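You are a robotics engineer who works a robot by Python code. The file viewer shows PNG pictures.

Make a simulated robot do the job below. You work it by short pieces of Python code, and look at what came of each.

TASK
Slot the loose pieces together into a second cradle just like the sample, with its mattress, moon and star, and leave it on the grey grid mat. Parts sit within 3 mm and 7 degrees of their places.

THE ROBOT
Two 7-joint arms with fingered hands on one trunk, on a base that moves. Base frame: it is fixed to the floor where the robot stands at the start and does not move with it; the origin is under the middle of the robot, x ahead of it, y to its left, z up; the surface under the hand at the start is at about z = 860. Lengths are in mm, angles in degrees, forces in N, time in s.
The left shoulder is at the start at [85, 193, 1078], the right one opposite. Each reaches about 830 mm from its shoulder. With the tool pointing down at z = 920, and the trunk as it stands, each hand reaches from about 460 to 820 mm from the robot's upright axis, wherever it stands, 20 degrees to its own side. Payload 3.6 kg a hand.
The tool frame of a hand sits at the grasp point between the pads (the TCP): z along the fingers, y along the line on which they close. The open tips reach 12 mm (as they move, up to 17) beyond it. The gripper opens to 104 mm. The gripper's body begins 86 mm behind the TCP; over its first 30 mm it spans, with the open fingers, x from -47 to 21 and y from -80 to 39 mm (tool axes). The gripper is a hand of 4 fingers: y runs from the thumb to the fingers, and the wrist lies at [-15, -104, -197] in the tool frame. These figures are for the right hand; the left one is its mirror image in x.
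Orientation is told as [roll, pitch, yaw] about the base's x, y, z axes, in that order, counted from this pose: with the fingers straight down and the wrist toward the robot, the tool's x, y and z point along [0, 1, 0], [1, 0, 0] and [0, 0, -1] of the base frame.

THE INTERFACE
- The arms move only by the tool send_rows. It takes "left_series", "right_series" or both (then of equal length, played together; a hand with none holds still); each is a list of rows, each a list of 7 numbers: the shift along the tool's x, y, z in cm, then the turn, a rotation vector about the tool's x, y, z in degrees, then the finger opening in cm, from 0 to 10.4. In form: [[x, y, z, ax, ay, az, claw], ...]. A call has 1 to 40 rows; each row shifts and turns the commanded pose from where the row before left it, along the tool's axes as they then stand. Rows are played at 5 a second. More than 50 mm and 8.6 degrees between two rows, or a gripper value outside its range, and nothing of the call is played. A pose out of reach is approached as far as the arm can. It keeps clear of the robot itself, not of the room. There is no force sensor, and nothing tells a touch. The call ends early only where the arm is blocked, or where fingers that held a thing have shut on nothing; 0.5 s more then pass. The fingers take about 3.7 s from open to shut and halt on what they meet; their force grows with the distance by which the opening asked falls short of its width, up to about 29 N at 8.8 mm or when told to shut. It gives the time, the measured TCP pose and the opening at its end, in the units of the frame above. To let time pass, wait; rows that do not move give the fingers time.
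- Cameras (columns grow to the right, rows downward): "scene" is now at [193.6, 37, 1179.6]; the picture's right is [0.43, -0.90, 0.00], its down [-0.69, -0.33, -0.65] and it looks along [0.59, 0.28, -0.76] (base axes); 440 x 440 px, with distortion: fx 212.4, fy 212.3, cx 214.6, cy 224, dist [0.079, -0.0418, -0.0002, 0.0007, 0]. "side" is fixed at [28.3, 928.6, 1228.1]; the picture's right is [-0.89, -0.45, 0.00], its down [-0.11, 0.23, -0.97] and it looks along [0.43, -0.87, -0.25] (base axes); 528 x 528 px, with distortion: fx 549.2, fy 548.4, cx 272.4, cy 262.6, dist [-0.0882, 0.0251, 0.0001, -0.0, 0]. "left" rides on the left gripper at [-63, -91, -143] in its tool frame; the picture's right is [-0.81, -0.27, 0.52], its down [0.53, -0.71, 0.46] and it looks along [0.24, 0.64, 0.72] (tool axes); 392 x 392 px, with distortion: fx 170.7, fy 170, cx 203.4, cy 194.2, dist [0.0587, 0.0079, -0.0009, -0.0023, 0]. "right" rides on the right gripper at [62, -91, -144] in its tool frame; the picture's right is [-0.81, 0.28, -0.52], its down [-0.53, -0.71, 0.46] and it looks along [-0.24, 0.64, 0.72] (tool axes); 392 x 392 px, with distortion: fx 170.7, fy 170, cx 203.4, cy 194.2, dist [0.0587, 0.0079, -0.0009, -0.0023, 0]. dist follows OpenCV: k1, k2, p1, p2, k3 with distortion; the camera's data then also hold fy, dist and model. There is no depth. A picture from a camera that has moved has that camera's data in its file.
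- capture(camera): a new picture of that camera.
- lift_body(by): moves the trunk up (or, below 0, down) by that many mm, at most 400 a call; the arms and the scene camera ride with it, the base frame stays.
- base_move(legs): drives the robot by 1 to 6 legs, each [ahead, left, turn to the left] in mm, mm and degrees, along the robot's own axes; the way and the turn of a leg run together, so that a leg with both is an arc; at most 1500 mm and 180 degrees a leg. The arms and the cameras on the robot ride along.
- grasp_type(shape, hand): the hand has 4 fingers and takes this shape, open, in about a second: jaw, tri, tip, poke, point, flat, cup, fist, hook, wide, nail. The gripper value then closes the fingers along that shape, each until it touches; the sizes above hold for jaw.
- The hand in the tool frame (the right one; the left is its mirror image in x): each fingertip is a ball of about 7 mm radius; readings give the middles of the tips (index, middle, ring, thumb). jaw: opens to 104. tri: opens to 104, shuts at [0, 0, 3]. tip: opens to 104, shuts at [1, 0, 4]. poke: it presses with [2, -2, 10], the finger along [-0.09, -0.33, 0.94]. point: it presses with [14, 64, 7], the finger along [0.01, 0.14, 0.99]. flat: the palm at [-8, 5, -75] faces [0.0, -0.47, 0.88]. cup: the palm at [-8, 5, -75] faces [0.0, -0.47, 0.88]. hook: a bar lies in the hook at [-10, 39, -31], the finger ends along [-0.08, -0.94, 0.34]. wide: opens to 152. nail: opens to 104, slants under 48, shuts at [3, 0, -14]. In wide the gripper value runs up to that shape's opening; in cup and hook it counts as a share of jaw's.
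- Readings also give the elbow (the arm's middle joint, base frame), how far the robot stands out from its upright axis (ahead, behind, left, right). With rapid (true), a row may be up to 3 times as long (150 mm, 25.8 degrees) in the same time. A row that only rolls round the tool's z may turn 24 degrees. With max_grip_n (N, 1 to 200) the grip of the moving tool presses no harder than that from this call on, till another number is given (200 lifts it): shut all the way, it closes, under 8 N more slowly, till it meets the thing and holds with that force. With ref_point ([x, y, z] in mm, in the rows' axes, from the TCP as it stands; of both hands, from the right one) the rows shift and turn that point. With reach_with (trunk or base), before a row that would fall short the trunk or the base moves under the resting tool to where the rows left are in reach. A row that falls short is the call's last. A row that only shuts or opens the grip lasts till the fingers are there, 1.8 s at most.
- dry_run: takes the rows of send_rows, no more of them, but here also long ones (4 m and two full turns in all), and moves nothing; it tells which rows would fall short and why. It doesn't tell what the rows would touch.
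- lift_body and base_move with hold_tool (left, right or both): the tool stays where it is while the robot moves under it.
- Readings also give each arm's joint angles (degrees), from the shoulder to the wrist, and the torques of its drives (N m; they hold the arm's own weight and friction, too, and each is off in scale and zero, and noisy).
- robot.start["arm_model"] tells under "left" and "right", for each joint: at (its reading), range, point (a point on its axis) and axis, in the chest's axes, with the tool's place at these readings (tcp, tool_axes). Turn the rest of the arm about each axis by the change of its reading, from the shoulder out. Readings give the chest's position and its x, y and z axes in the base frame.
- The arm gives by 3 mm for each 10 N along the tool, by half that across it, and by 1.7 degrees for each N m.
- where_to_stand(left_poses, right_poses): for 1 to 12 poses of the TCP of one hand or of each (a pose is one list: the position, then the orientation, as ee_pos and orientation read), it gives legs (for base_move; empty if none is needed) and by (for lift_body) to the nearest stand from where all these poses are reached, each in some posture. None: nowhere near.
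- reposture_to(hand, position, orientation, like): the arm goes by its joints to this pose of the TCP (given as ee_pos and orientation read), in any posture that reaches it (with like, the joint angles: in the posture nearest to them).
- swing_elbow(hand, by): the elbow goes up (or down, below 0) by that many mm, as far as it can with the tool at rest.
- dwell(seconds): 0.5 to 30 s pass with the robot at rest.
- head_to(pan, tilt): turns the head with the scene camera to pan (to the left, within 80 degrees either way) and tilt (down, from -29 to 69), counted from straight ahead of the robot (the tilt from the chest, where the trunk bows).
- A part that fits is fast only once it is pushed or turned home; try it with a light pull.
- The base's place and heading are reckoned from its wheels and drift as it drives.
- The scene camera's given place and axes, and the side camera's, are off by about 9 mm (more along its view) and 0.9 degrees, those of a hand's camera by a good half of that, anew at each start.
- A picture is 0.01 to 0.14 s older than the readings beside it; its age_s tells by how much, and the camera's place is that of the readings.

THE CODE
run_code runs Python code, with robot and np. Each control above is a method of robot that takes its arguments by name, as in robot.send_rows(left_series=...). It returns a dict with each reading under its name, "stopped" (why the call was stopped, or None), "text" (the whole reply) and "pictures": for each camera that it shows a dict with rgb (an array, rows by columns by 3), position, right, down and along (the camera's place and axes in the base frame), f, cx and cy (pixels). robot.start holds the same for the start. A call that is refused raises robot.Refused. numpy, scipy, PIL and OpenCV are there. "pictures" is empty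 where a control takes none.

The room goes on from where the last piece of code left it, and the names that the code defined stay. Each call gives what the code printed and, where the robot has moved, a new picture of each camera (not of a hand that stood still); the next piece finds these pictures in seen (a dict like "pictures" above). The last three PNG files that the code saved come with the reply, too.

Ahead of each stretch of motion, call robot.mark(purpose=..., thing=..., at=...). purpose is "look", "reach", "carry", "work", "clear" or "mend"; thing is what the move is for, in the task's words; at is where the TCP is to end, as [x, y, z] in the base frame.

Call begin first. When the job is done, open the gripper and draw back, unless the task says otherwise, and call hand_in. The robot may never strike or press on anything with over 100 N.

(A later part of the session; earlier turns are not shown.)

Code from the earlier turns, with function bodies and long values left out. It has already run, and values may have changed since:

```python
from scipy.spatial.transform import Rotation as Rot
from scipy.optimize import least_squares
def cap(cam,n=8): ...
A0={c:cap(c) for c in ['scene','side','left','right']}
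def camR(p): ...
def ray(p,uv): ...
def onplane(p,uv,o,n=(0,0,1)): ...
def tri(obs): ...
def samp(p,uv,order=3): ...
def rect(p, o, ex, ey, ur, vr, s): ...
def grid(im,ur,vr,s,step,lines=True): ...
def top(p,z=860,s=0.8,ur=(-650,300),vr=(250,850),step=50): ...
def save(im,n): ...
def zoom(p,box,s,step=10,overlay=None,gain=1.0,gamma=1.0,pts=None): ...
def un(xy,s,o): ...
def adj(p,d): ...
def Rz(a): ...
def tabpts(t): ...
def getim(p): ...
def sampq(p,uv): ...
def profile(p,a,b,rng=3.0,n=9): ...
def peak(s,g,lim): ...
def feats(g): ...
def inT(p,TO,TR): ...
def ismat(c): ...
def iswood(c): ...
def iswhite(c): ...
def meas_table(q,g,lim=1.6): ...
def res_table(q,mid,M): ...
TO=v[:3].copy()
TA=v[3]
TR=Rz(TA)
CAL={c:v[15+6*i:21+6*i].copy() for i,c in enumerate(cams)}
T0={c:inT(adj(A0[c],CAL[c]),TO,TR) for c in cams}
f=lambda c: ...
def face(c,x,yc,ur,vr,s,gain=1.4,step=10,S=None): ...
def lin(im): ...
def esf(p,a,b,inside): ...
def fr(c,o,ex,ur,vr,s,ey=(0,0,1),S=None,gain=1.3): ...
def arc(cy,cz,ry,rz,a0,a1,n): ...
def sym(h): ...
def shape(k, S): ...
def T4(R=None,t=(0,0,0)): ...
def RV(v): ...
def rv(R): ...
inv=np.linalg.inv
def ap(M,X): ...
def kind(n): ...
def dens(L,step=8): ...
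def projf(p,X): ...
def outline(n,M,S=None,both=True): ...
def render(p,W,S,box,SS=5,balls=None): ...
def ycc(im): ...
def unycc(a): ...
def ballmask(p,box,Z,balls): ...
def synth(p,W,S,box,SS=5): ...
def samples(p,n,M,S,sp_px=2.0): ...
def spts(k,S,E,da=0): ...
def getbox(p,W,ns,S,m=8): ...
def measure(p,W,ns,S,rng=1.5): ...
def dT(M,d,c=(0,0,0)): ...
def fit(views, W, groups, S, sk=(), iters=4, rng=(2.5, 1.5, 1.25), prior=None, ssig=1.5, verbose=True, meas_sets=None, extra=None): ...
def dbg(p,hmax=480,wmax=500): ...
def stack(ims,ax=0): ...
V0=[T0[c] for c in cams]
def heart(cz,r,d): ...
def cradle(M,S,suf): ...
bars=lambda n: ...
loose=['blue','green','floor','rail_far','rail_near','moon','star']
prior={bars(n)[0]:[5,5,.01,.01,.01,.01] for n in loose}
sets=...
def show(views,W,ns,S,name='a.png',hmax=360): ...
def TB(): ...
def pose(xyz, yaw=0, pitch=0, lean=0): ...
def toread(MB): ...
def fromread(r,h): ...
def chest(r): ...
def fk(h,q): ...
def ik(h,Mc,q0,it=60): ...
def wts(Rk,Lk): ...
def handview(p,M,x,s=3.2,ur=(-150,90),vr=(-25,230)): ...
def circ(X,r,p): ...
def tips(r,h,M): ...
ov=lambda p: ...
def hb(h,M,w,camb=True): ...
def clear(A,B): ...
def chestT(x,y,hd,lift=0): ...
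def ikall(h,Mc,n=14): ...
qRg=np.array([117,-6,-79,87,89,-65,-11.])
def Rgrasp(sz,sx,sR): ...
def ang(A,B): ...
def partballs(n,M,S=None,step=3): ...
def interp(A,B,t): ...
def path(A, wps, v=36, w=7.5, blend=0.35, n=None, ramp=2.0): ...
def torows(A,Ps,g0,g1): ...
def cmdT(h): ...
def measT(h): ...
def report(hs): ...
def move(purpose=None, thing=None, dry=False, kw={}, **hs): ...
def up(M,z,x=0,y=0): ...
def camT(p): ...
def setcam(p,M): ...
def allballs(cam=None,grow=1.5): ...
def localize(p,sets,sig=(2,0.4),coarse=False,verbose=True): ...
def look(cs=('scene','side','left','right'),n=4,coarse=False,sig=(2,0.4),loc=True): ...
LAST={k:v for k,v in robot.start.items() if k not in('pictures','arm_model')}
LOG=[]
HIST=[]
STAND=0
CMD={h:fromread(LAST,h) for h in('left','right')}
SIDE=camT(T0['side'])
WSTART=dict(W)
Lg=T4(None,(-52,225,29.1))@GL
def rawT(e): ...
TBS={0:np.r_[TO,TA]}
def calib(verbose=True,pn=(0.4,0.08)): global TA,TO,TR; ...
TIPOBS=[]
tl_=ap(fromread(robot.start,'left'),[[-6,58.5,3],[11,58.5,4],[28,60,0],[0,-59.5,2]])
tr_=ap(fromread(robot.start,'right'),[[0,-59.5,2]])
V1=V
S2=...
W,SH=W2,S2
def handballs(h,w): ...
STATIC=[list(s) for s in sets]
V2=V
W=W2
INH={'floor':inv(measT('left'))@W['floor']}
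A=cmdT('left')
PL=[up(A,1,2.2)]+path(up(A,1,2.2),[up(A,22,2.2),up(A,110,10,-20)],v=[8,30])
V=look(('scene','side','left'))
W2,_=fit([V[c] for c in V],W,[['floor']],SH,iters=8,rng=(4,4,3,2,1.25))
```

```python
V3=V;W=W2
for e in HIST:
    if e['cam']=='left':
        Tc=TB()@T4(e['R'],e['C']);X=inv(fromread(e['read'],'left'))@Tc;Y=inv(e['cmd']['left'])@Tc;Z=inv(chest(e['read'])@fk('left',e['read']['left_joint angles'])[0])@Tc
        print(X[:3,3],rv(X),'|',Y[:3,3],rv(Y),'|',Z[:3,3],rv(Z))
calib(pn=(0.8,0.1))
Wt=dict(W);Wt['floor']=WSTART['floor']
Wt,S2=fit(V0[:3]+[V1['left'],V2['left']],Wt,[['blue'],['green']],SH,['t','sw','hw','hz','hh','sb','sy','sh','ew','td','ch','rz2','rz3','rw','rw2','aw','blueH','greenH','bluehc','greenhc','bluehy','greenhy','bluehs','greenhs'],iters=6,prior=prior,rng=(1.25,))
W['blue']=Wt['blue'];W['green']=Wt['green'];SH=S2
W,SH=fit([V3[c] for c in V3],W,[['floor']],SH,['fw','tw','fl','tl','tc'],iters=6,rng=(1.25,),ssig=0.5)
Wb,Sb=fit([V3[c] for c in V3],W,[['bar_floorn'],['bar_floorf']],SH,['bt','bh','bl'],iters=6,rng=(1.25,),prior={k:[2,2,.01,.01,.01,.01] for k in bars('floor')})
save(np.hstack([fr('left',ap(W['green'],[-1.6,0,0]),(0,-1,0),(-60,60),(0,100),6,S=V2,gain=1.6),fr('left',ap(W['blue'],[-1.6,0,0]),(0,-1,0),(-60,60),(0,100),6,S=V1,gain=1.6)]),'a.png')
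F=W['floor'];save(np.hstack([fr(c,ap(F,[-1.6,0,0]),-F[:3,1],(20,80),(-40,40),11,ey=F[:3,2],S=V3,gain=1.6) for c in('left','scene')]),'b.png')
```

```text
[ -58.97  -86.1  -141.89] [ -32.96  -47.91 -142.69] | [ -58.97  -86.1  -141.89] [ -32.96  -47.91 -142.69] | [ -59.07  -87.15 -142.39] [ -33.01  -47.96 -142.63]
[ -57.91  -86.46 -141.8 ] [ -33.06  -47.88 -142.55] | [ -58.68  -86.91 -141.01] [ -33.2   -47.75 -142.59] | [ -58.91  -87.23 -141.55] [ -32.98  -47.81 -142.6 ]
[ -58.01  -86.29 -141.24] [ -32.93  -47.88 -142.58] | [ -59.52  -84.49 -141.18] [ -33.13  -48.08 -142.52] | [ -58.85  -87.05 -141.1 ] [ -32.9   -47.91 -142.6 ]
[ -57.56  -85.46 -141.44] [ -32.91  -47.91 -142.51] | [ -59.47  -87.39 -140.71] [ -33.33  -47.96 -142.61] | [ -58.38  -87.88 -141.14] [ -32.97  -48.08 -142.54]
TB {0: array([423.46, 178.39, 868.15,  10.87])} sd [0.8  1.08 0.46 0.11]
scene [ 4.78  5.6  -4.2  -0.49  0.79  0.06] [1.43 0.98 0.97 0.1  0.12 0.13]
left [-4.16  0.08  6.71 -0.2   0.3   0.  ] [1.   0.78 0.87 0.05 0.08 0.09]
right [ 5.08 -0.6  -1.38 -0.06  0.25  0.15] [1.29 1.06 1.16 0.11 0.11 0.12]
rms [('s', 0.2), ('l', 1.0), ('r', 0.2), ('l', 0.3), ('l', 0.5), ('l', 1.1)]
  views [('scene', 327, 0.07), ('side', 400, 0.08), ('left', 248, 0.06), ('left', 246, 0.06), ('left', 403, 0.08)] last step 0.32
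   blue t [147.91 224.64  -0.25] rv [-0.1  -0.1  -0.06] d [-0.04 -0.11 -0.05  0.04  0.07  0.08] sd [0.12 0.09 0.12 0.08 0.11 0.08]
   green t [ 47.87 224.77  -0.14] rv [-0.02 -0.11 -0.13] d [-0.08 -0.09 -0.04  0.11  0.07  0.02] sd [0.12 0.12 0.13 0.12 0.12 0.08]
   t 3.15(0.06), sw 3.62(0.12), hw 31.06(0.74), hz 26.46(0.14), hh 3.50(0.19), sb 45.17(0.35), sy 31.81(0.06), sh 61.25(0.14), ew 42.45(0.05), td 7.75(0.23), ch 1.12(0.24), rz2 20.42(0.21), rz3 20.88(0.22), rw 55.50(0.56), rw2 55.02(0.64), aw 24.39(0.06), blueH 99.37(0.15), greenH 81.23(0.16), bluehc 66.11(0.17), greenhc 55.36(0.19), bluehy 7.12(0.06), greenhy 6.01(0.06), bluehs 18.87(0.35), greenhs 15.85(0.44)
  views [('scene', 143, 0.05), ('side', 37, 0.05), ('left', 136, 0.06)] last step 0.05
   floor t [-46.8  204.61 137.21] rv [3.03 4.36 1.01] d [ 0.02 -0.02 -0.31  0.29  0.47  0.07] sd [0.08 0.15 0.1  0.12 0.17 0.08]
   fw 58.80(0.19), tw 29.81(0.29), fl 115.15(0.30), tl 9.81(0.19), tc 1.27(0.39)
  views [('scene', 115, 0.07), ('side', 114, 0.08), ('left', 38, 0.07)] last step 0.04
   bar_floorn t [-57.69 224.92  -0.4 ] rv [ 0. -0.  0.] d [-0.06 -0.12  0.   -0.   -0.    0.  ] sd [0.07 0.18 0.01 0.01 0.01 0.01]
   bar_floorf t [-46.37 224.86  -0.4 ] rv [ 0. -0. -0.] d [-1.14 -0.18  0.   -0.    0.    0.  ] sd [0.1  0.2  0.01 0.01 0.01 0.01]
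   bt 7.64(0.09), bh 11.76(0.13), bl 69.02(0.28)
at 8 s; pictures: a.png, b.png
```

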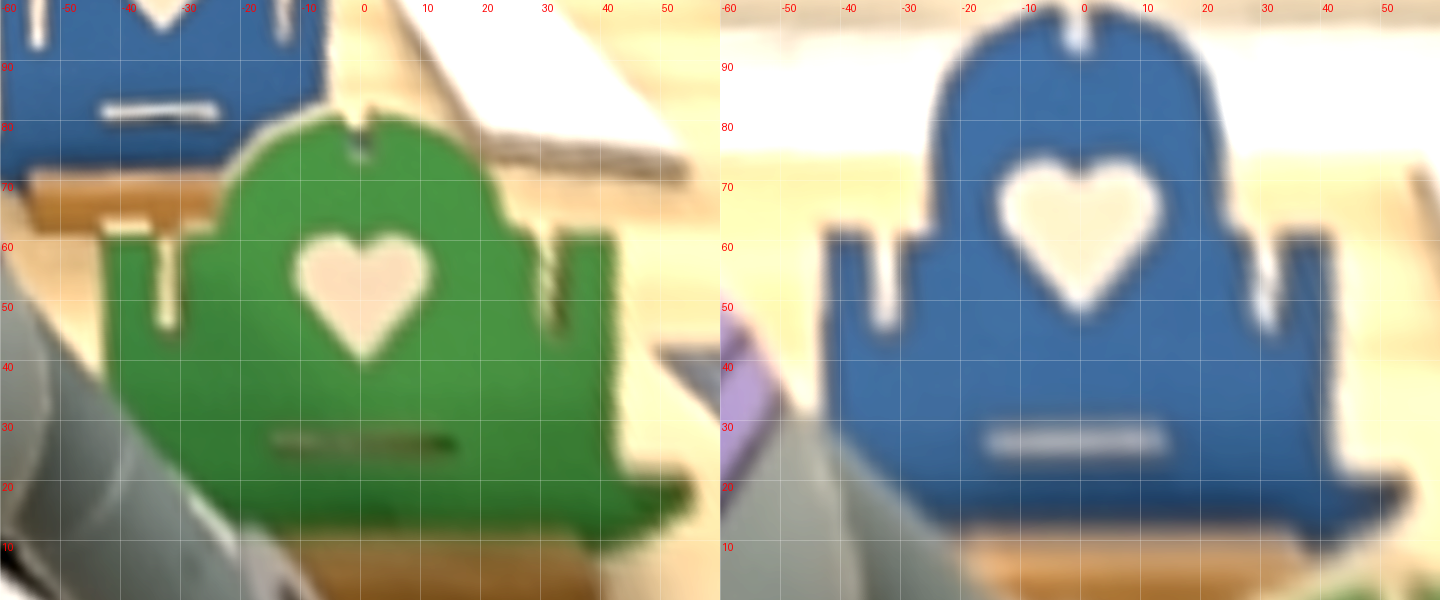

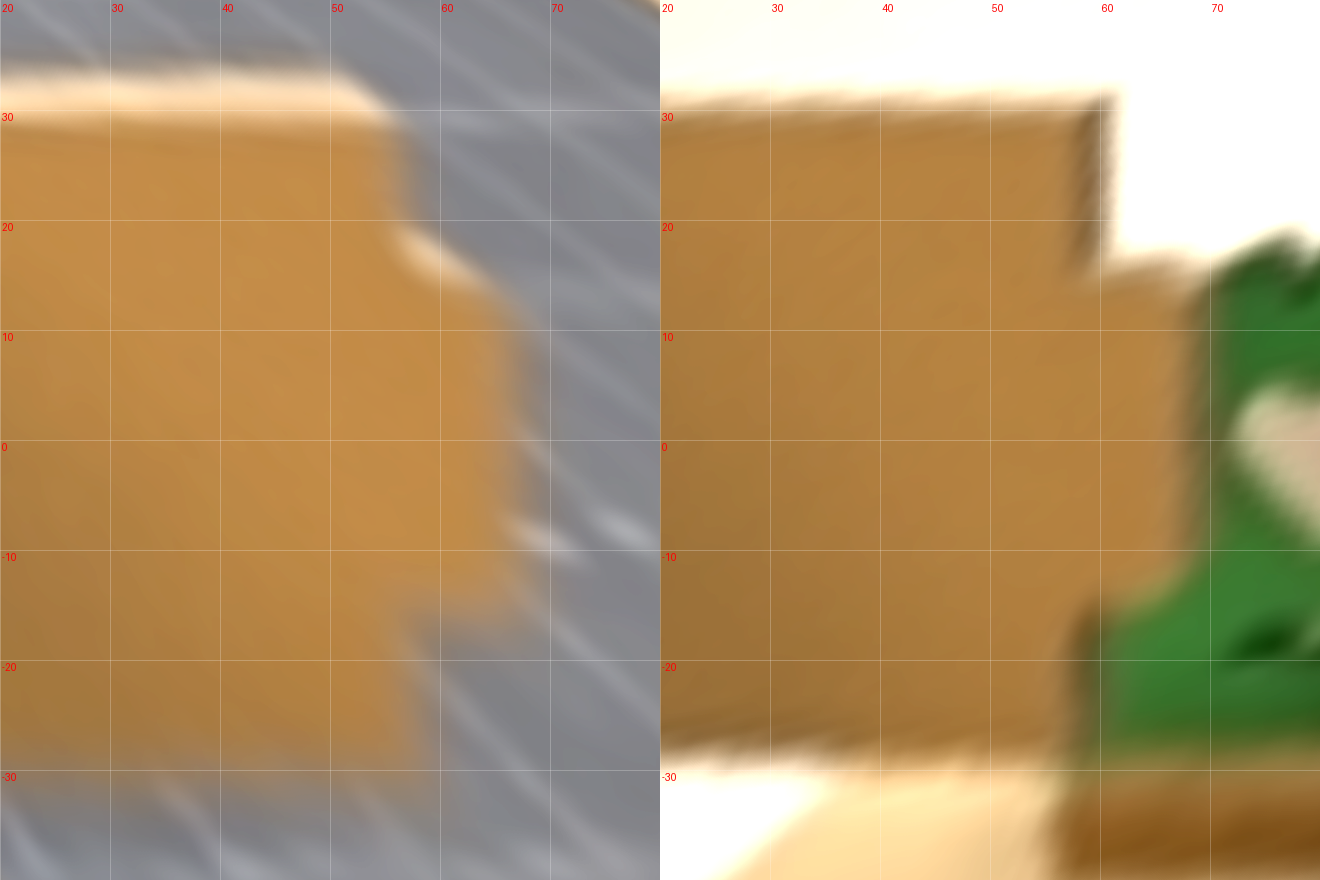

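```python
SH.update(tc=1.8,bt=7.7,t=3.1)
for n in loose:
    x0={'blue':148,'green':48,'floor':-52,'rail_far':23,'rail_near':-52,'moon':108,'star':108}[n]
    W[bars(n)[0]][0,3]=x0-5.7;W[bars(n)[1]][0,3]=x0+5.7
def meanT(Ms): return T4(Rot.from_matrix([M[:3,:3] for M in Ms]).mean().as_matrix(),np.mean([M[:3,3] for M in Ms],0))
XN={h:meanT([inv(fromread(e['read'],h))@T4(camR(e),e['position']) for e in HIST if e['cam']==h]) for h in('left','right')}
def rawT(e): return fromread(e['read'],e['cam'])@XN[e['cam']] if e['cam'] in XN else T4(camR(e),e['position'])
def calT(c): return T4(RV(CAL[c][3:]),CAL[c][:3])
def toolV(p): return camT(p)@inv(XN[p['cam']]@calT(p['cam']))
def look(cs=('scene','side','left','right'),n=3,coarse=False,sig=(1.5,0.3),loc=True):
    V={};B={c:allballs(c) for c in cs}
    for c in cs:
        p=cap(c,n);p['balls']=B[c];p['stand']=STAND;p['read']=dict(LAST);p['cmd']=dict(CMD)
        if c=='side': setcam(p,SIDE)
        else:
            setcam(p,inv(TB())@rawT(p)@calT(c))
            if loc:
                localize(p,STATIC,sig,coarse);HIST.append({k:p[k] for k in('cam','position','right','down','along','R','C','H','stand','read','cmd')})
                if c in XN: M=toolV(p);print('   tool by sight',M[:3,3],'- cmd',M[:3,3]-cmdT(c)[:3,3],rv(M@inv(cmdT(c))))
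        V[c]=p
    return V
calib(pn=(0.5,0.08))
INH['floor']=inv(toolV(V3['left']))@W['floor']
def basepose(r): x,y,a=r['robot x, y, heading'];return T4(Rz(a),(x,y,0))
b0=basepose(LAST)
robot.mark(purpose='carry',thing='floor plate of the cradle',at=[float(x) for x in CMD['left'][:3,3]+[-33,146,0]])
r=robot.base_move(legs=[[-33,146,0]]);print(r['text']);LAST.update({k:v for k,v in r.items() if k!='pictures'})
Db=basepose(LAST)@inv(b0)
for h in CMD: CMD[h]=Db@CMD[h]
STAND=1;TBS[1]=TBS[0].copy();report(['left','right'])
W['floor']=measT('left')@INH['floor']
V=look(coarse=True,sig=(5,1));calib(pn=(0.5,0.08))
```

```text
TB {0: array([423.17, 178.99, 868.28,  10.88])} sd [0.7  0.79 0.43 0.09]
scene [ 4.22  5.6  -4.33 -0.5   0.79  0.05] [1.04 0.74 0.73 0.08 0.1  0.11]
left [-4.69  0.33  6.38 -0.2   0.3  -0.  ] [0.71 0.6  0.7  0.04 0.07 0.08]
right [ 4.82 -0.8  -1.82 -0.06  0.25  0.15] [0.96 0.87 0.89 0.1  0.1  0.1 ]
rms [('s', 0.1), ('l', 0.8), ('r', 0.2), ('l', 0.6), ('l', 0.2), ('l', 0.8)]
time: 10.0
left_ee_pos: [304.4, 550.4, 1018.4]
left_orientation: [-44.9, 0.0, 11.1]
left_grip_width: 0.1
left_shape: jaw
left_fingertips: [[-6.4, 2.9, 4.0], [11.2, 3.7, 3.7], [28.0, 2.5, 0.1], [-0.9, -10.1, 1.2]]
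left_joint angles: [118.5, 125.3, -74.4, 116.1, 137.0, -57.6, 9.6]
left_joint torques: [-0.95, 1.18, 6.89, -0.72, 0.52, 0.46, 0.02]
left_elbow: [-103.6, 609.9, 1099.6]
right_ee_pos: [388.3, 122.5, 1179.8]
right_orientation: [0.0, 0.0, 0.2]
right_grip_width: 103.8
right_shape: jaw
right_fingertips: [[5.9, 57.3, 2.7], [-11.5, 58.4, 4.1], [-27.6, 58.5, -0.8], [0.8, -58.7, 1.9]]
right_joint angles: [154.2, 23.1, -62.9, 105.9, -89.3, 115.2, -98.5]
right_joint torques: [7.44, 0.74, 3.18, -1.54, -0.76, -0.18, -0.01]
right_elbow: [305.2, -146.1, 1240.0]
trunk travel left (down, up): [-308.0, 228.0]
robot x, y, heading: [-36.2, 145.4, 0.4]
stands out: [496.0, 283.0, 609.0, 360.0]
chest position: [38.4, 145.0, 1089.1]
chest axes: [[0.8301, 0.0025, -0.5576], [-0.0028, 1.0, 0.0004], [0.5576, 0.0013, 0.8301]]
head pan, tilt: [25.5, 49.6]
left at [-46.54 387.15 150.12] meas-cmd [ 7.61 -4.67  0.98] [ 0.1   0.   -0.24] grip 0.1 q [118. 125. -74. 116. 137. -58.  10.]
right at [-44.9  -48.9  311.52] meas-cmd [ 6.36 -3.51  0.  ] [ 0.   0.  -0.3] grip 103.8 q [154.  23. -63. 106. -89. 115. -98.]
 loc scene 231 1936 d [-1.78  0.38  0.76  0.02  0.06 -0.01] sd [0.11 0.11 0.07 0.01 0.01 0.01] med 0.21
 loc left 170 1225 d [-1.69  0.39 -0.87 -0.13 -0.14 -0.05] sd [0.14 0.14 0.13 0.02 0.02 0.01] med 0.17
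   tool by sight [-47.12 389.45 149.8 ] - cmd [ 7.03 -2.36  0.65] [ 0.2   0.13 -0.14]
 loc right 227 1063 d [-2.19  0.79 -1.21 -0.    0.12  0.04] sd [0.23 0.29 0.12 0.03 0.03 0.02] med 0.17
   tool by sight [-46.46 -47.23 311.08] - cmd [ 4.8  -1.83 -0.44] [-0.07 -0.06 -0.39]
TB {0: array([423.23, 179.03, 868.29,  10.89]), 1: array([424.18, 177.35, 868.44,  10.9 ])} sd [0.9  0.88 0.49 0.1 ]
scene [ 4.38  5.63 -3.93 -0.49  0.81  0.04] [0.97 0.66 0.66 0.06 0.08 0.09]
left [-4.69  0.29  6.36 -0.22  0.26 -0.02] [0.7  0.58 0.7  0.04 0.07 0.07]
right [ 4.55 -0.36 -1.94 -0.04  0.31  0.16] [0.84 0.77 0.81 0.08 0.08 0.09]
rms [('s', 0.3), ('l', 0.8), ('r', 0.4), ('l', 0.5), ('l', 0.4), ('l', 0.8), ('s', 0.3), ('l', 0.8), ('r', 0.4)]
at 10 s; pictures: scene, right, left, side
```

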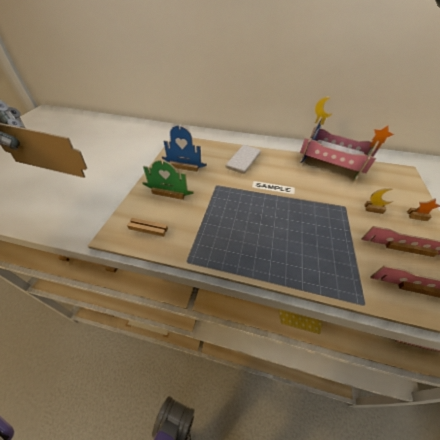

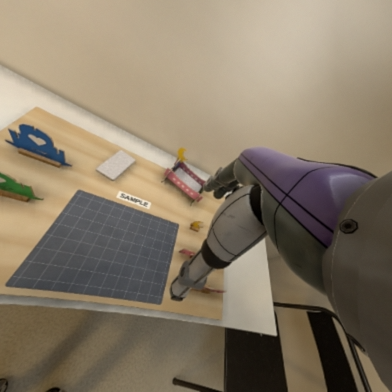

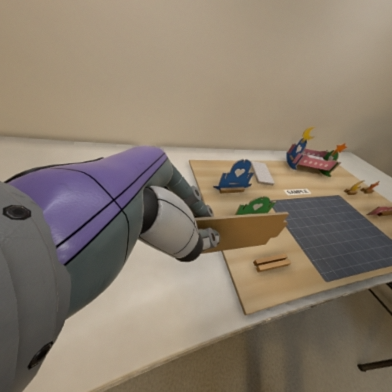

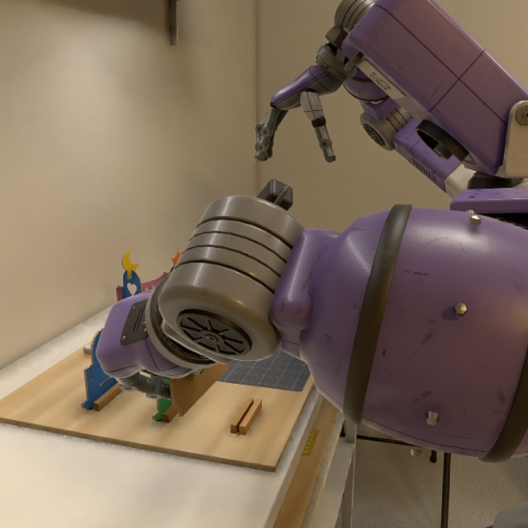

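```python
V4=V
pr_,pc_=LOG[-1]
for h in CMD: CMD[h]=fromread(LAST,h)@inv(fromread(pr_,h))@pc_[h]
W,_=fit([V[c] for c in('scene','side','left')],W,[['floor']],SH);print(rv(inv(INH['floor'])@inv(toolV(V['left']))@W['floor']));INH['floor']=inv(toolV(V['left']))@W['floor']
CHT=inv(TB())@chest(LAST);Ci=inv(CHT);print(CHT[:3,3],V['scene']['C'])
def Rgrasp(sz,sx,sR,lean=0,dz=3):
    z=np.array([sz,0,0.]);x=np.array([0,sx,0.]);return T4(np.c_[x,np.cross(z,x),z]@RV([0,-lean,0]),-dz*z+sR*x)
GR=Rgrasp(1,-1,-7,-3);GLa=inv(INH['floor'])
def armballs(h,q):
    M,pts,axs=fk(h,q);pts=ap(CHT,pts);return np.array([[*(pts[3]+(pts[5]-pts[3])*t),58] for t in np.linspace(0,1,8)]+[[*(pts[1]+(pts[3]-pts[1])*t),62] for t in np.linspace(0.4,1,5)])
ps=V['scene'];HEAD=np.array([[*(ps['C']-ps['R'][:,2]*55+ps['R'][:,0]*a-ps['R'][:,1]*b),55] for a in(-45,0,45) for b in(-30,40,110,170)])
res_=[]
for pos in[(60,100,120),(80,80,110),(60,120,160)]:
  for yw in(-20,-5,10,25):
    for rl in(10,25,40):
      for tl in(0,20,35,50):
        F=T4(Rz(yw)@RV([0,tl,0])@RV([rl,0,0]),pos);L_=F@GLa;R_=F@GR
        ql,el,ml=ik('left',Ci@L_,[133,58,-63,127,94,-92,66],25)
        if el>1 or ml<15: continue
        qr,er,mr=ik('right',Ci@R_,qRg,25);qr2,er2,mr2=ik('right',Ci@R_@T4(None,(0,0,-45)),qr,25)
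        if max(er,er2)>1 or min(mr,mr2)<15: continue
        a=np.vstack([armballs('left',ql),hb('left',L_,3)[-5:]]);b=np.vstack([armballs('right',qr),hb('right',R_,70)[-5:]])
        res_.append((min(ml,mr,mr2),pos,yw,rl,tl,np.round(ql),np.round(qr),int(clear(a,b)),int(clear(a,HEAD)),int(clear(armballs('right',qr2),HEAD))))
res_.sort(key=lambda a:-a[0])
for a in res_[:25]: print('%d'%a[0],*a[1:])
```

```text
views [('scene', 138, 0.1), ('side', 23, 0.17), ('left', 135, 0.18)] last step 0.17
   floor t [-52.37 352.5  137.15] rv [3.22 5.   0.45] d [-1.08 -0.25 -0.83  0.25  0.69 -0.6 ] sd [0.08 0.11 0.11 0.1  0.08 0.07]
[ 0.23  0.55 -0.68]
[-384.94   41.15  220.66] [-262.46   47.82  310.24]
27 (80, 80, 110) -5 25 20 [123.  56. -67. 107.  89. -83.  65.] [133.   5. -86. 105.  65. -82. -66.] 45 158 48
26 (80, 80, 110) 10 25 20 [126.  58. -69. 114.  83. -85.  85.] [129.  12. -82. 109.  67. -76. -83.] 45 142 48
26 (80, 80, 110) 10 10 35 [116.  63. -64. 110.  94. -77.  88.] [ 135.    4.  -84.   93.   86.  -87. -102.] 45 168 46
26 (80, 80, 110) 10 25 35 [127.  54. -72. 100.  96. -89.  80.] [131.   8. -79.  95.  85. -82. -92.] 45 153 50
25 (60, 100, 120) 10 25 20 [126.  62. -67. 118.  86. -87.  85.] [131.   9. -82. 110.  68. -78. -78.] 45 129 32
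25 (80, 80, 110) 25 25 35 [128.  57. -72. 108.  92. -89.  99.] [ 129.   11.  -77.   95.   90.  -81. -110.] 45 156 59
24 (80, 80, 110) -5 25 35 [127.  50. -72.  91. 100. -90.  61.] [134.   4. -82.  93.  82. -84. -76.] 45 148 48
24 (60, 100, 120) 10 25 35 [128.  58. -70. 105.  98. -90.  80.] [133.   5. -79.  97.  86. -82. -88.] 45 158 33
24 (60, 100, 120) 25 25 35 [128.  61. -70. 113.  94. -91.  99.] [ 130.    8.  -77.   97.   90.  -82. -106.] 45 149 37
24 (80, 80, 110) 25 10 35 [117.  66. -64. 120.  86. -78. 111.] [ 133.    8.  -81.   95.   88.  -85. -118.] 45 161 50
24 (80, 80, 110) 25 25 20 [129.  57. -73. 120.  79. -91. 106.] [ 126.   17.  -79.  110.   74.  -71. -103.] 45 114 61
23 (60, 100, 120) 10 10 35 [116.  68. -62. 114.  97. -78.  88.] [137.   1. -83.  94.  88. -87. -98.] 45 171 30
23 (60, 100, 120) -5 25 20 [124.  61. -65. 111.  91. -84.  65.] [135.   2. -85. 106.  67. -84. -62.] 45 158 31
23 (60, 120, 160) 25 10 35 [122.  72. -60. 120.  95. -84. 106.] [ 139.    1.  -78.   90.   93.  -89. -115.] 45 143 4
23 (60, 120, 160) 10 25 20 [131.  63. -65. 114.  91. -91.  81.] [136.   5. -78. 105.  73. -80. -80.] 45 121 4
23 (60, 100, 120) -5 25 35 [128.  54. -71.  96. 102. -91.  62.] [136.   1. -81.  94.  83. -84. -72.] 45 153 32
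23 (80, 80, 110) -5 40 20 [133.  48. -76. 102.  87. -92.  61.] [129.  10. -83. 110.  58. -77. -55.] 45 140 51
23 (80, 80, 110) -20 40 20 [131.  46. -74.  97.  90. -90.  44.] [133.   3. -87. 105.  58. -84. -39.] 45 139 50
22 (80, 80, 110) -5 10 20 [113.  64. -60. 111.  92. -70.  69.] [137.   0. -89. 100.  70. -87. -76.] 45 171 45
22 (60, 120, 160) 10 10 20 [118.  73. -56. 122.  91. -77.  87.] [140.   0. -82. 102.  75. -86. -89.] 45 145 2
22 (80, 80, 110) 10 10 20 [114.  67. -62. 122.  81. -71.  92.] [134.   7. -86. 107.  69. -82. -91.] 45 164 46
22 (80, 80, 110) -5 10 35 [117.  58. -64.  99. 102. -80.  67.] [137.  -1. -86.  88.  86. -89. -87.] 45 164 46
21 (60, 100, 120) -5 40 20 [134.  52. -74. 107.  89. -93.  62.] [131.   7. -83. 111.  60. -79. -50.] 45 133 33
21 (60, 100, 120) 25 25 50 [126.  60. -71. 101. 106. -92.  94.] [ 134.    1.  -78.   79.  103.  -92. -113.] 45 160 60
21 (80, 80, 110) 25 25 50 [126.  55. -73.  96. 104. -91.  94.] [ 132.    2.  -78.   77.  102.  -92. -118.] 45 155 74
at 10 s; pictures: none, as the robot has not moved
```

```python
FH=T4(Rz(-5)@RV([0,25,0])@RV([25,0,0]),(75,80,112));LH=FH@GLa;RH=FH@GR;Rpre=RH@T4(None,(0,0,-55))
qr,er,mr=ik('right',Ci@Rpre,[133,5,-85,101,70,-82,-69]);print(qr,er,mr,Rpre[:3,3])
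q0=np.array(LAST['right_joint angles'])
OBS=np.vstack([partballs(n,W[n],step=8) for n in W if kind(n) in('blue','green','rail','moon','star','floor')])
for t in np.linspace(0,1,11):
    q=q0+(qr-q0)*t;M=CHT@fk('right',q)[0];B=hb('right',M,104);print(round(t,1),M[:3,3],int(clear(B,OBS)),int(clear(B,HEAD)),int(clear(B,hb('left',measT('left'),3))),int((B[:,0]+B[:,3]).max()))
PL=path(cmdT('left'),[up(interp(cmdT('left'),LH,0.55),35),LH])
OB2=np.vstack([partballs(n,W[n],step=6) for n in('blue','green')])
for M in PL: print(M[:3,3],int(clear(np.vstack([hb('left',M,3),partballs('floor',M@INH['floor'],step=8)]),OB2)),int(clear(np.vstack([hb('left',M,3),partballs('floor',M@INH['floor'],step=8)]),hb('right',Rpre,104))))
move(dry=True,left=(PL,0));
```

```text
[138.35   4.68 -81.82 109.87  75.54 -86.27 -60.27] 1.6909760211387034e-13 27.677769496623128 [ 25.24  93.34 140.26]
0.0 [-44.71 -46.64 312.25] 274 -49 397 24
0.1 [-89.65  48.05 287.74] 247 -51 329 -17
0.2 [-153.01  126.46  301.75] 180 -60 255 -75
0.3 [-200.48  182.34  353.5 ] 195 -64 201 -69
0.4 [-204.69  217.36  421.98] 231 -55 180 -63
0.5 [-158.17  236.5   474.57] 256 -40 182 -34
0.6 [-76.84 242.89 481.92] 243 -23 184 -2
0.7 [  7.4  235.24 432.04] 206 -4 192 20
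0.8 [ 61.48 209.06 336.7 ] 146 15 177 77
0.9 [ 66.32 160.94 227.05] 90 31 171 88
1.0 [ 25.24  93.34 140.26] 56 43 215 55
[-41.31 382.   150.83] 106 118
[-29.67 358.16 154.85] 94 94
[-14.15 326.37 160.22] 79 62
[  1.37 294.58 165.59] 69 32
[ 16.86 262.85 170.11] 60 7
[ 32.2  231.42 169.73] 53 -5
[ 47.38 200.33 163.93] 47 0
[ 62.42 169.5  153.97] 45 14
[ 77.46 138.7  143.73] 54 31
[ 88.74 115.59 136.05] 62 47
[ 92.5  107.89 133.49] 65 42
DRY 11 rows: every row is in reach
left fingertips at the last pose, as now bent (base frame): [[497.0, 294.0, 999.0], [494.0, 310.0, 993.0], [491.0, 327.0, 989.0], [484.0, 299.0, 1003.0]]
at 10 s; pictures: scene, side
```

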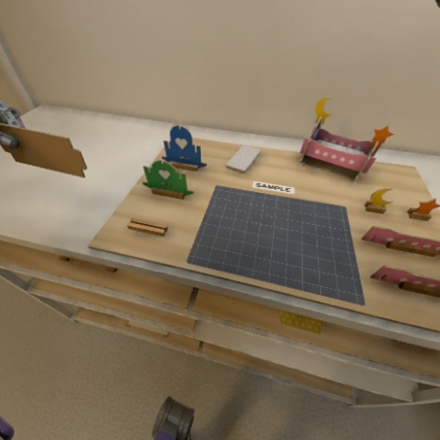

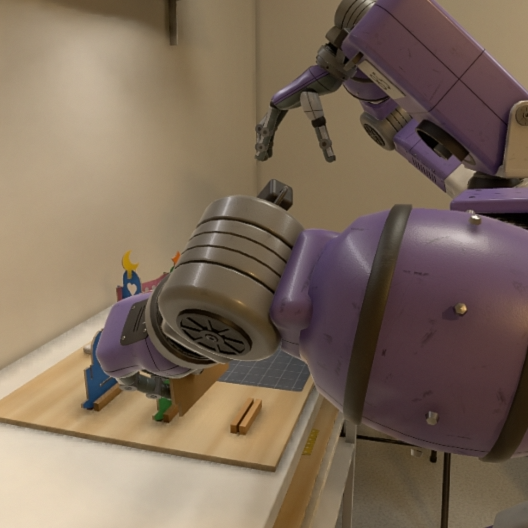

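```python
HEAD=np.array([[*(ps['C']-ps['R'][:,2]*55+ps['R'][:,0]*a-ps['R'][:,1]*b),45] for a in(-20,0,20) for b in(-30,40,110,160)])
Lball=np.vstack([hb('left',measT('left'),3),partballs('floor',W['floor'],step=10)])
def jpath(qa,qb,pr=False):
    Ms=[CHT@fk('right',qa+(qb-qa)*t)[0] for t in np.linspace(0,1,11)];X=np.array([M[:3,3] for M in Ms]);a,b=X[0],X[-1]
    t=np.clip((X-a)@(b-a)/((b-a)@(b-a)+1e-9),0,1);dev=np.linalg.norm(X-a-np.outer(t,b-a),axis=1).max()
    cl=[min(clear(hb('right',M,104),O) for M in Ms) for O in(OBS[::3],HEAD,Lball)]
    if pr: print(X)
    return dev,np.linalg.norm(np.diff(X,axis=0),axis=1).sum(),sum(ang(A,B) for A,B in zip(Ms[:-1],Ms[1:])),X[:,2].min(),*cl
res_=[];R_0=measT('right')
for pos in[(60,0,220),(80,-60,200),(40,60,240),(100,40,260)]:
  for yw in(10,35,60):
    for pt in(10,35):
      for ln in(-30,0,30):
        M=pose(pos,yw,pt,ln);qa=q0.copy();ok=True
        for t in(.33,.66,1): qa,e,m=ik('right',Ci@interp(R_0,M,t),qa,15)
        if e>1 or qa[5]<0: continue
        j=jpath(qa,qr);res_.append((np.linalg.norm(M[:3,3]-R_0[:3,3])+j[1]+2*(ang(R_0,M)+j[2]),pos,yw,pt,ln,np.round(qa),np.round(j)))
res_.sort(key=lambda a:a[0]);print(np.round(jpath(q0,qr)),ang(R_0,Rpre))
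for a in res_[:20]: print('%d'%a[0],*a[1:])
```

```text
[345. 979. 283. 140.  61. -40. 104.] 162.17590847382618
1479 (60, 0, 220) 35 35 -30 [ 108.   41.  -53.  110.  -85.   42. -163.] [252. 679. 256. 140.  61.  54. 127.]
1494 (40, 60, 240) 35 35 -30 [ 116.   36.  -60.  114.  -97.   39. -144.] [232. 686. 257. 140.  61.  48. 126.]
1520 (100, 40, 260) 35 35 -30 [ 115.   29.  -54.   98.  -87.   45. -162.] [243. 689. 257. 140.  61.  54. 124.]
1525 (60, 0, 220) 10 10 -30 [ 127.   37.  -65.  111. -102.   65. -114.] [300. 785. 257. 140.  61.  41. 124.]
1525 (80, -60, 200) 10 10 -30 [ 123.   44.  -63.  108.  -97.   62. -126.] [309. 770. 255. 140.  61.  54. 127.]
1539 (60, 0, 220) 35 10 -30 [ 120.   31.  -55.   95.  -80.   69. -154.] [301. 765. 256. 140.  61.  54. 120.]
1545 (40, 60, 240) 35 10 -30 [ 124.   25.  -58.   98.  -84.   67. -143.] [272. 763. 256. 140.  61.  42. 115.]
1547 (80, -60, 200) 10 35 -30 [ 113.   53.  -64.  123. -126.   39. -117.] [282. 743. 265. 140.  61.  54. 127.]
1553 (100, 40, 260) 10 10 -30 [ 133.   25.  -65.   97. -101.   67. -118.] [287. 784. 257. 140.  61.  50. 122.]
1556 (40, 60, 240) 10 10 -30 [ 132.   28.  -66.  112. -105.   69. -104.] [278. 805. 260. 140.  61.  18. 116.]
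1572 (100, 40, 260) 35 10 -30 [ 126.   19.  -56.   79.  -81.   72. -157.] [285. 769. 256. 140.  61.  53. 120.]
1574 (80, -60, 200) 35 10 -30 [ 116.   35.  -52.   90.  -77.   72. -165.] [326. 778. 257. 140.  61.  54. 124.]
1583 (40, 60, 240) 60 35 0 [ 122.   34.  -63.  112.  -94.   44. -168.] [245. 719. 277. 140.  61.  50. 123.]
1584 (60, 0, 220) 10 35 -30 [ 117.   44.  -64.  127. -134.   50. -105.] [280. 787. 272. 140.  61.  15. 127.]
1606 (80, -60, 200) 35 35 0 [ 123.   51.  -71.  121. -118.   43. -142.] [291. 764. 280. 140.  61.  54. 127.]
1614 (100, 40, 260) 10 35 -30 [ 124.   33.  -66.  115. -131.   52. -107.] [274. 788. 271. 140.  61.  38. 127.]
1641 (60, 0, 220) 35 35 0 [ 127.   42.  -70.  125. -125.   52. -129.] [293. 808. 286. 140.  61.  21. 127.]
1642 (60, 0, 220) 35 10 0 [ 136.   29.  -69.  105.  -98.   73. -146.] [325. 840. 281. 140.  61.  20. 119.]
1643 (40, 60, 240) 10 35 -30 [ 123.   34.  -66.  129. -139.   60.  -95.] [268. 828. 277. 140.  61.  17. 120.]
1645 (60, 0, 220) 10 10 0 [ 144.   25.  -77.  109. -108.   84. -115.] [335. 891. 281. 140.  61.  15. 112.]
at 10 s; pictures: none, as the robot has not moved
```

```python
res_=[]
Rpre2=RH@T4(None,(0,0,-55))
for pos in[(40,60,260),(20,110,280),(70,100,300),(70,60,220),(40,120,220)]:
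  for yw in(30,45,60):
    for pt in(35,50):
      for ln in(-45,-30,-15):
        M=pose(pos,yw,pt,ln);qa=q0.copy()
        for t in(.25,.5,.75,.9,1): qa,e,m=ik('right',Ci@interp(R_0,M,t),qa,14)
        if e>1 or qa[5]>40: continue
        j=jpath(qa,qr);res_.append((np.linalg.norm(M[:3,3]-R_0[:3,3])+j[1]+2*(ang(R_0,M)+j[2]),pos,yw,pt,ln,np.round(qa),np.round(j)))
res_.sort(key=lambda a:a[0])
for a in res_[:25]: print('%d'%a[0],*a[1:])
```

```text
1394 (40, 60, 260) 30 50 -45 [ 104.   36.  -54.  113.  -84.   22. -165.] [184. 586. 245. 140.  61.  54. 126.]
1438 (40, 120, 220) 45 50 -30 [ 112.   30.  -69.  110.  -86.   17. -170.] [189. 560. 247. 140.  61.  54. 127.]
1442 (70, 100, 300) 30 50 -45 [ 113.   27.  -58.  103.  -86.   23. -160.] [168. 593. 245. 140.  61.  54. 125.]
1451 (40, 60, 260) 30 35 -45 [ 109.   33.  -52.  110.  -87.   39. -150.] [215. 658. 247. 140.  61.  54. 121.]
1457 (70, 60, 220) 30 35 -45 [ 104.   31.  -53.  104.  -84.   37. -160.] [230. 634. 244. 140.  61.  54. 121.]
1463 (40, 120, 220) 30 35 -45 [ 115.   30.  -68.  110. -100.   26. -136.] [208. 619. 241. 140.  61.  54. 127.]
1467 (20, 110, 280) 30 50 -45 [ 116.   33.  -67.  116. -113.   16. -129.] [175. 626. 248. 140.  61.  52. 127.]
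1467 (20, 110, 280) 45 50 -30 [ 116.   31.  -62.  112.  -90.   24. -159.] [177. 614. 253. 140.  61.  54. 125.]
1472 (40, 120, 220) 30 50 -45 [ 112.   32.  -74.  113. -120.    8. -129.] [198. 604. 243. 140.  61.  54. 127.]
1490 (20, 110, 280) 30 35 -45 [ 116.   29.  -58.  112.  -98.   36. -133.] [197. 668. 248. 140.  61.  35. 121.]
1492 (70, 60, 220) 45 50 -15 [ 124.   40.  -81.  114. -117.   12. -140.] [214. 633. 259. 140.  61.  54. 127.]
1497 (70, 60, 220) 30 35 -30 [ 119.   36.  -68.  112. -106.   33. -137.] [238. 673. 255. 140.  61.  54. 127.]
1500 (40, 60, 260) 45 50 -15 [ 123.   41.  -71.  119. -114.   22. -139.] [205. 666. 264. 140.  61.  54. 127.]
1520 (70, 60, 220) 30 50 -30 [ 111.   39.  -67.  116. -128.   20. -128.] [225. 666. 259. 140.  61.  54. 127.]
1525 (40, 60, 260) 30 50 -30 [ 113.   39.  -62.  122. -126.   27. -125.] [213. 696. 264. 140.  61.  36. 127.]
1526 (40, 120, 220) 45 35 -30 [ 114.   25.  -61.  105.  -89.   39. -159.] [227. 655. 254. 140.  61.  54. 118.]
1531 (70, 60, 220) 45 35 -15 [ 121.   34.  -67.  108.  -96.   38. -157.] [245. 681. 264. 140.  61.  54. 127.]
1545 (70, 100, 300) 45 50 -15 [ 128.   31.  -71.  108. -110.   24. -141.] [192. 669. 265. 140.  61.  48. 127.]
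1571 (70, 100, 300) 30 50 -30 [ 121.   30.  -64.  112. -124.   29. -124.] [203. 701. 265. 140.  61.  46. 127.]
1589 (40, 120, 220) 30 35 -30 [ 119.   28.  -68.  117. -123.   40. -118.] [237. 725. 262. 140.  61.  46. 123.]
1596 (40, 120, 220) 45 35 -15 [ 126.   28.  -72.  113. -111.   38. -137.] [236. 714. 267. 140.  61.  38. 124.]
1607 (20, 110, 280) 45 50 -15 [ 121.   32.  -65.  121. -126.   33. -128.] [206. 728. 274. 140.  61.  20. 127.]
1622 (20, 110, 280) 30 50 -30 [ 113.   29.  -59.  124. -135.   38. -116.] [213. 750. 273. 140.  61.   3. 123.]
1623 (40, 120, 220) 45 50 -15 [ 113.   30.  -68.  119. -135.   28. -128.] [228. 713. 271. 140.  61.  46. 127.]
1633 (40, 120, 220) 30 50 -30 [ 103.   27.  -61.  121. -143.   34. -121.] [235. 730. 270. 140.  61.  31. 123.]
at 10 s; pictures: none, as the robot has not moved
```

```python
A=pose((45,80,275),30,50,-42)
PR=path(cmdT('right'),[A])
r=move(dry=True,right=(PR,76))
if 'every row is in reach' in r['text']:
    move('reach','floor plate of the cradle',right=(PR,76))
    qa=np.array(LAST['right_joint angles']);print(np.round(jpath(qa,qr,True)),LAST['chest position'])
```

```text
DRY 14 rows: right hand would fall short: row 1, 2, 3, 4, 5, 6, 7, 8, 9, 10, 11, 12, 13, 14 (row 1: the arm would meet the robot's body; short by 3.0 mm and 2.0 degrees; another posture of the arm reaches the last pose; with reach_with the robot looks for a place from which the rows are in reach)
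right fingertips at the last pose, as now bent (base frame): [[475.0, 293.0, 1190.0], [490.0, 290.0, 1183.0], [505.0, 283.0, 1178.0], [423.0, 241.0, 1098.0]]
at 10 s; pictures: scene, side
```

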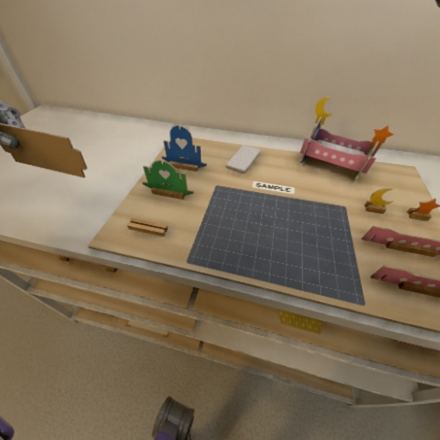

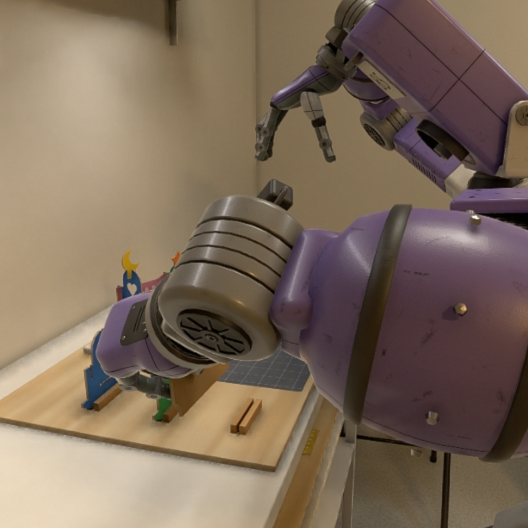

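```python
R_0=cmdT('right')
for via in[T4(interp(R_0,A,0.15)[:3,:3],R_0[:3,3]+[55,5,-10]),T4(interp(R_0,A,0.1)[:3,:3],R_0[:3,3]+[60,-25,-25])]:
    PR=path(R_0,[via,A],blend=0.5)
    r=move(dry=True,right=(PR,76))
    if 'every row is in reach' in r['text']:
        move('reach','floor plate of the cradle',right=(PR,76))
        qa=np.array(LAST['right_joint angles']);print(np.round(jpath(qa,qr,True)),LAST['chest position']);break
```

```text
DRY 14 rows: every row is in reach
right fingertips at the last pose, as now bent (base frame): [[475.0, 293.0, 1190.0], [490.0, 290.0, 1183.0], [505.0, 283.0, 1178.0], [423.0, 242.0, 1098.0]]
rows 14 t 13.1 stopped None
right at [ 43.87  80.71 275.96] meas-cmd [-1.13  0.71  0.96] [-0.12 -0.3  -0.1 ] grip 77.3 q [ 109.   33.  -58.  113.  -98.   22. -149.]
[[ 45.87  80.53 276.43]
 [  4.21 109.46 335.39]
 [-14.46 117.9  392.66]
 [ -6.57 116.48 436.32]
 [ 22.97 115.06 456.28]
 [ 62.62 119.15 446.55]
 [ 98.07 128.28 406.94]
 [116.52 136.93 343.64]
 [110.18 137.39 268.28]
 [ 77.97 123.44 195.63]
 [ 25.24  93.34 140.26]]
[185. 619. 250. 140.  61.  54. 127.] [35.3, 146.0, 1088.7]
at 13 s; pictures: scene, right, side
```

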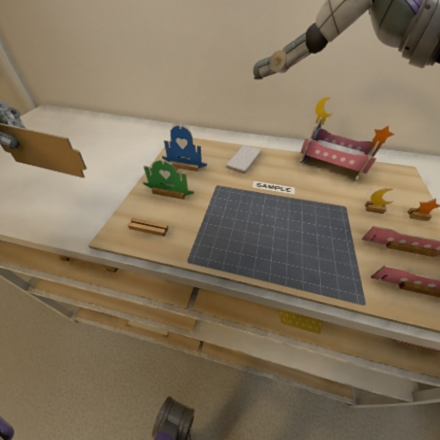

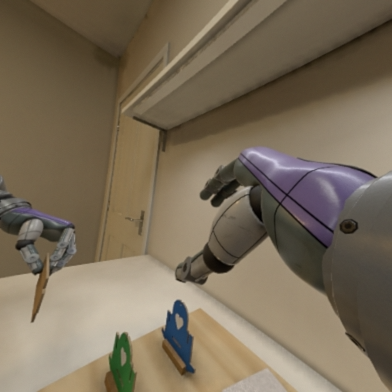

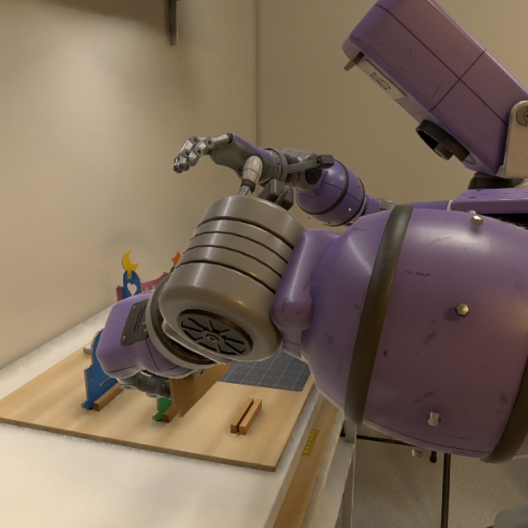

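```python
report(['left','right'])
V=look(coarse=True);calib(pn=(0.5,0.08));CHT=inv(TB())@chest(LAST);Ci=inv(CHT)
p=V['right']
print('wall foot',onplane(p,[(200,296),(290,360)],-6.4))
print('shelf/wall',onplane(p,[(166,130),(250,84),(380,12)],(345,0,0),(1,0,0)))
zs=onplane(p,[(250,84)],(345,0,0),(1,0,0))[0,2]
print('shelf front',onplane(p,[(131,117),(190,62),(250,3)],zs))
print('bracket',onplane(T0['side'],[(173,45)],(340,0,0),(1,0,0)))
save(zoom(p,(0,0,392,392),3,20,gain=1.3),'a.png')
```

```text
left at [-46.95 389.24 149.96] meas-cmd [-1.76 -0.71  0.47] [0.2  0.1  0.36] grip 0.1 q [118. 125. -74. 116. 137. -58.  10.]
right at [ 43.87  80.71 275.96] meas-cmd [-1.13  0.71  0.96] [-0.12 -0.3  -0.1 ] grip 77.3 q [ 109.   33.  -58.  113.  -98.   22. -149.]
 loc scene 231 1927 d [-0.    0.05  0.23  0.01  0.03 -0.01] sd [0.11 0.11 0.07 0.01 0.01 0.01] med 0.20
 loc left 165 1236 d [-0.41  0.23 -0.76 -0.1  -0.06  0.05] sd [0.14 0.14 0.13 0.02 0.02 0.01] med 0.18
   tool by sight [-47.7  390.12 150.01] - cmd [-2.51  0.17  0.53] [0.3  0.18 0.34]
 loc right 12 471 d [ 0.31  1.74 -0.3   0.08 -0.16  0.28] sd [0.37 0.41 0.31 0.06 0.04 0.04] med 0.18
   tool by sight [ 43.58  80.7  274.44] - cmd [-1.42  0.7  -0.56] [ 0.11 -0.14  0.08]
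TB {0: array([422.93, 178.82, 868.3 ,  10.8 ]), 1: array([423.62, 177.01, 868.48,  10.78])} sd [0.69 0.53 0.44 0.08]
scene [ 3.96  5.94 -4.21 -0.49  0.88  0.12] [0.76 0.59 0.55 0.06 0.07 0.08]
left [-4.81  0.16  6.45 -0.23  0.33  0.05] [0.54 0.56 0.53 0.04 0.06 0.06]
right [ 4.27  0.34 -2.31 -0.08  0.33  0.29] [0.7  0.55 0.54 0.06 0.07 0.07]
rms [('s', 0.3), ('l', 0.8), ('r', 0.7), ('l', 0.5), ('l', 0.4), ('l', 0.8), ('s', 0.3), ('l', 0.8), ('r', 0.5), ('r', 0.8)]
wall foot [[333.74 360.35  -6.4 ]
 [345.26  89.9   -6.4 ]]
shelf/wall [[345.   744.51 651.32]
 [345.   253.95 671.68]
 [345.    -3.16 671.86]]
shelf front [[193.35 812.05 671.68]
 [176.02 332.89 671.68]
 [170.88 148.31 671.68]]
bracket [[ 340.   -438.57  543.32]]
at 13 s; pictures: a.png
```

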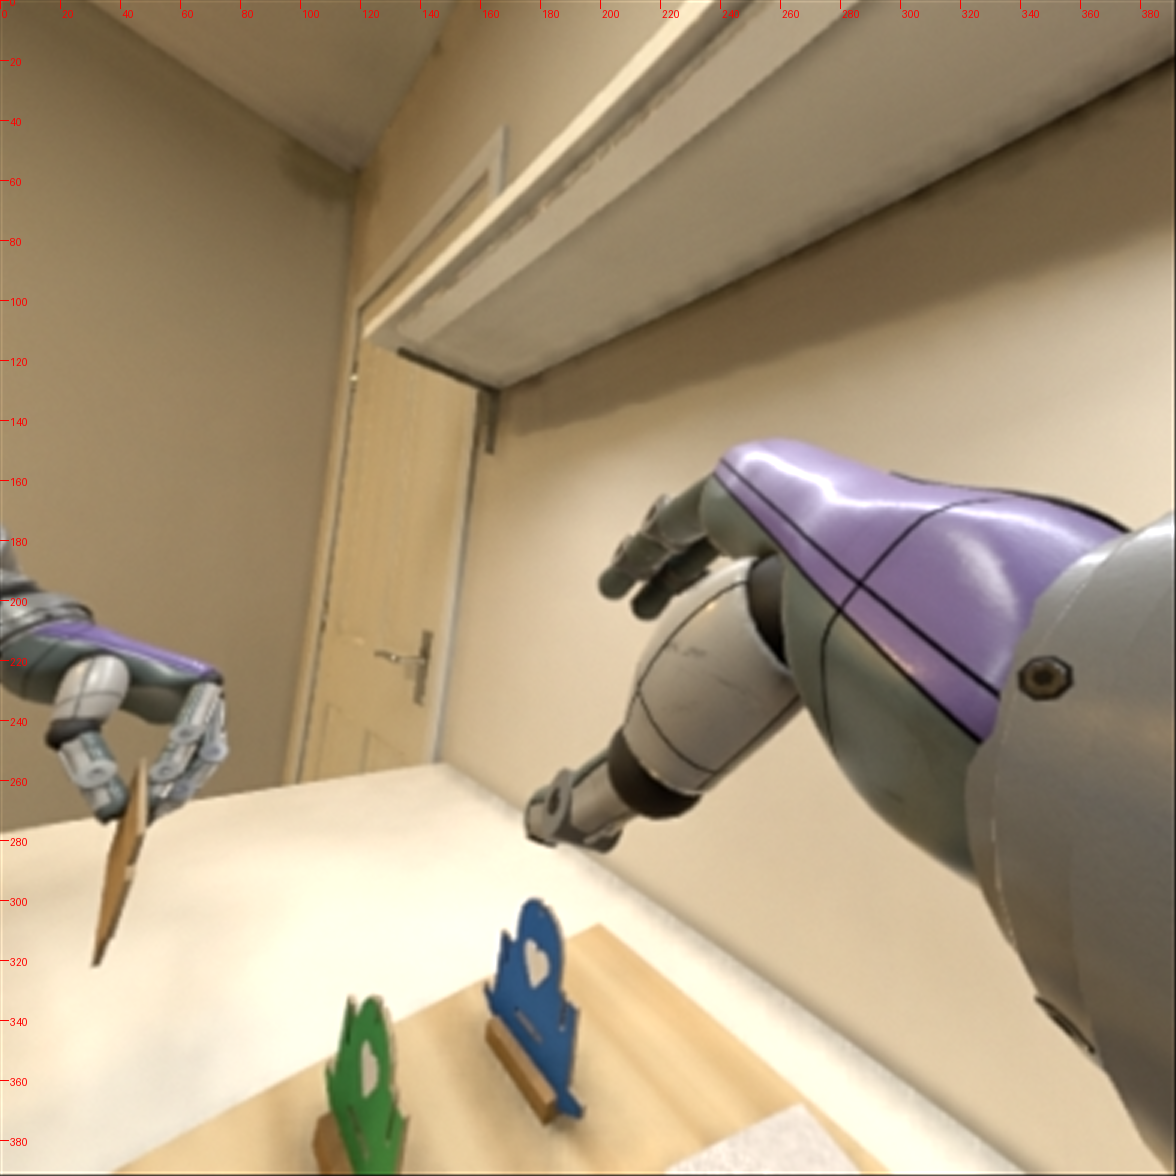

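```python
Rpre=RH@T4(None,(0,0,-55));tr=toread(TB()@Rpre)
robot.mark(purpose='reach',thing='floor plate of the cradle',at=tr[:3])
try:
    r=robot.reposture_to(hand='right',position=tr[:3],orientation=tr[3:],like=[float(a) for a in qr])
    LAST.update({k:v for k,v in r.items() if k!='pictures'});CMD['right']=TB()@Rpre;print(r['stopped'],r['time']);report(['right']);print(LAST['right_fingertips'])
    V=look(coarse=True)
    W,_=fit(list(V.values()),W,[['floor']],SH,iters=6,rng=(3,2,1.25));INH['floor']=inv(toolV(V['left']))@W['floor']
    LH=FH@inv(INH['floor']);L_0=cmdT('left')
    PL=path(L_0,[T4(interp(L_0,LH,0.5)[:3,:3],(90,270,175)),LH],blend=0.5)
    for M in PL: B=np.vstack([hb('left',M,3),partballs('floor',M@INH['floor'],step=8)]);print(M[:3,3],int(clear(B,OB2)),int(clear(B,hb('right',Rpre,77))))
    move(dry=True,left=(PL,0))
except robot.Refused as e: print('refused',e)
```

```text
None 17.2
right at [ 24.37  95.01 139.42] meas-cmd [-0.87  1.67 -0.84] [-0.06 -0.05  0.15] grip 77.3 q [137.   5. -81. 110.  75. -87. -61.]
[[6.6, 45.1, 4.5], [-11.3, 45.1, 3.5], [-27.4, 46.2, -0.6], [-0.4, -46.3, 3.1]]
 loc scene 224 1624 d [0.13 0.04 0.27 0.01 0.03 0.  ] sd [0.12 0.11 0.08 0.02 0.02 0.01] med 0.20
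 loc left 136 1072 d [-0.47  0.15 -0.64 -0.12 -0.02  0.06] sd [0.15 0.14 0.14 0.02 0.02 0.01] med 0.18
   tool by sight [-47.73 390.16 149.83] - cmd [-2.34  0.07  0.38] [0.28 0.2  0.31]
 loc right 183 775 d [-1.96 -0.84 -0.36  0.11  0.21 -0.04] sd [0.1  0.1  0.06 0.02 0.02 0.01] med 0.21
   tool by sight [ 23.67  93.64 138.59] - cmd [-1.57  0.3  -1.68] [0.07 0.05 0.33]
  views [('scene', 141, 0.06), ('side', 26, 0.07), ('left', 135, 0.07)] last step 0.05
   floor t [-53.14 354.84 136.13] rv [3.01 5.21 0.17] d [-0.77  2.34 -1.01 -0.22  0.22 -0.27] sd [0.07 0.09 0.09 0.09 0.07 0.06]
[-38.87 384.31 150.68] 105 124
[-19.32 366.98 154.37] 88 105
[  6.74 343.86 159.29] 62 83
[ 32.68 320.69 164.14] 41 68
[ 54.98 295.95 167.08] 30 54
[ 71.96 268.92 167.22] 30 41
[ 83.61 239.6  164.56] 36 32
[ 89.95 207.99 159.11] 42 35
[ 91.4  174.27 151.08] 48 36
[ 91.89 140.14 142.55] 51 40
[ 92.27 114.55 136.16] 62 44
[ 92.39 106.01 134.02] 66 36
DRY 12 rows: every row is in reach
left fingertips at the last pose, as now bent (base frame): [[496.0, 296.0, 998.0], [494.0, 307.0, 992.0], [491.0, 323.0, 990.0], [485.0, 298.0, 1002.0]]
at 17 s; pictures: scene, right, side
```

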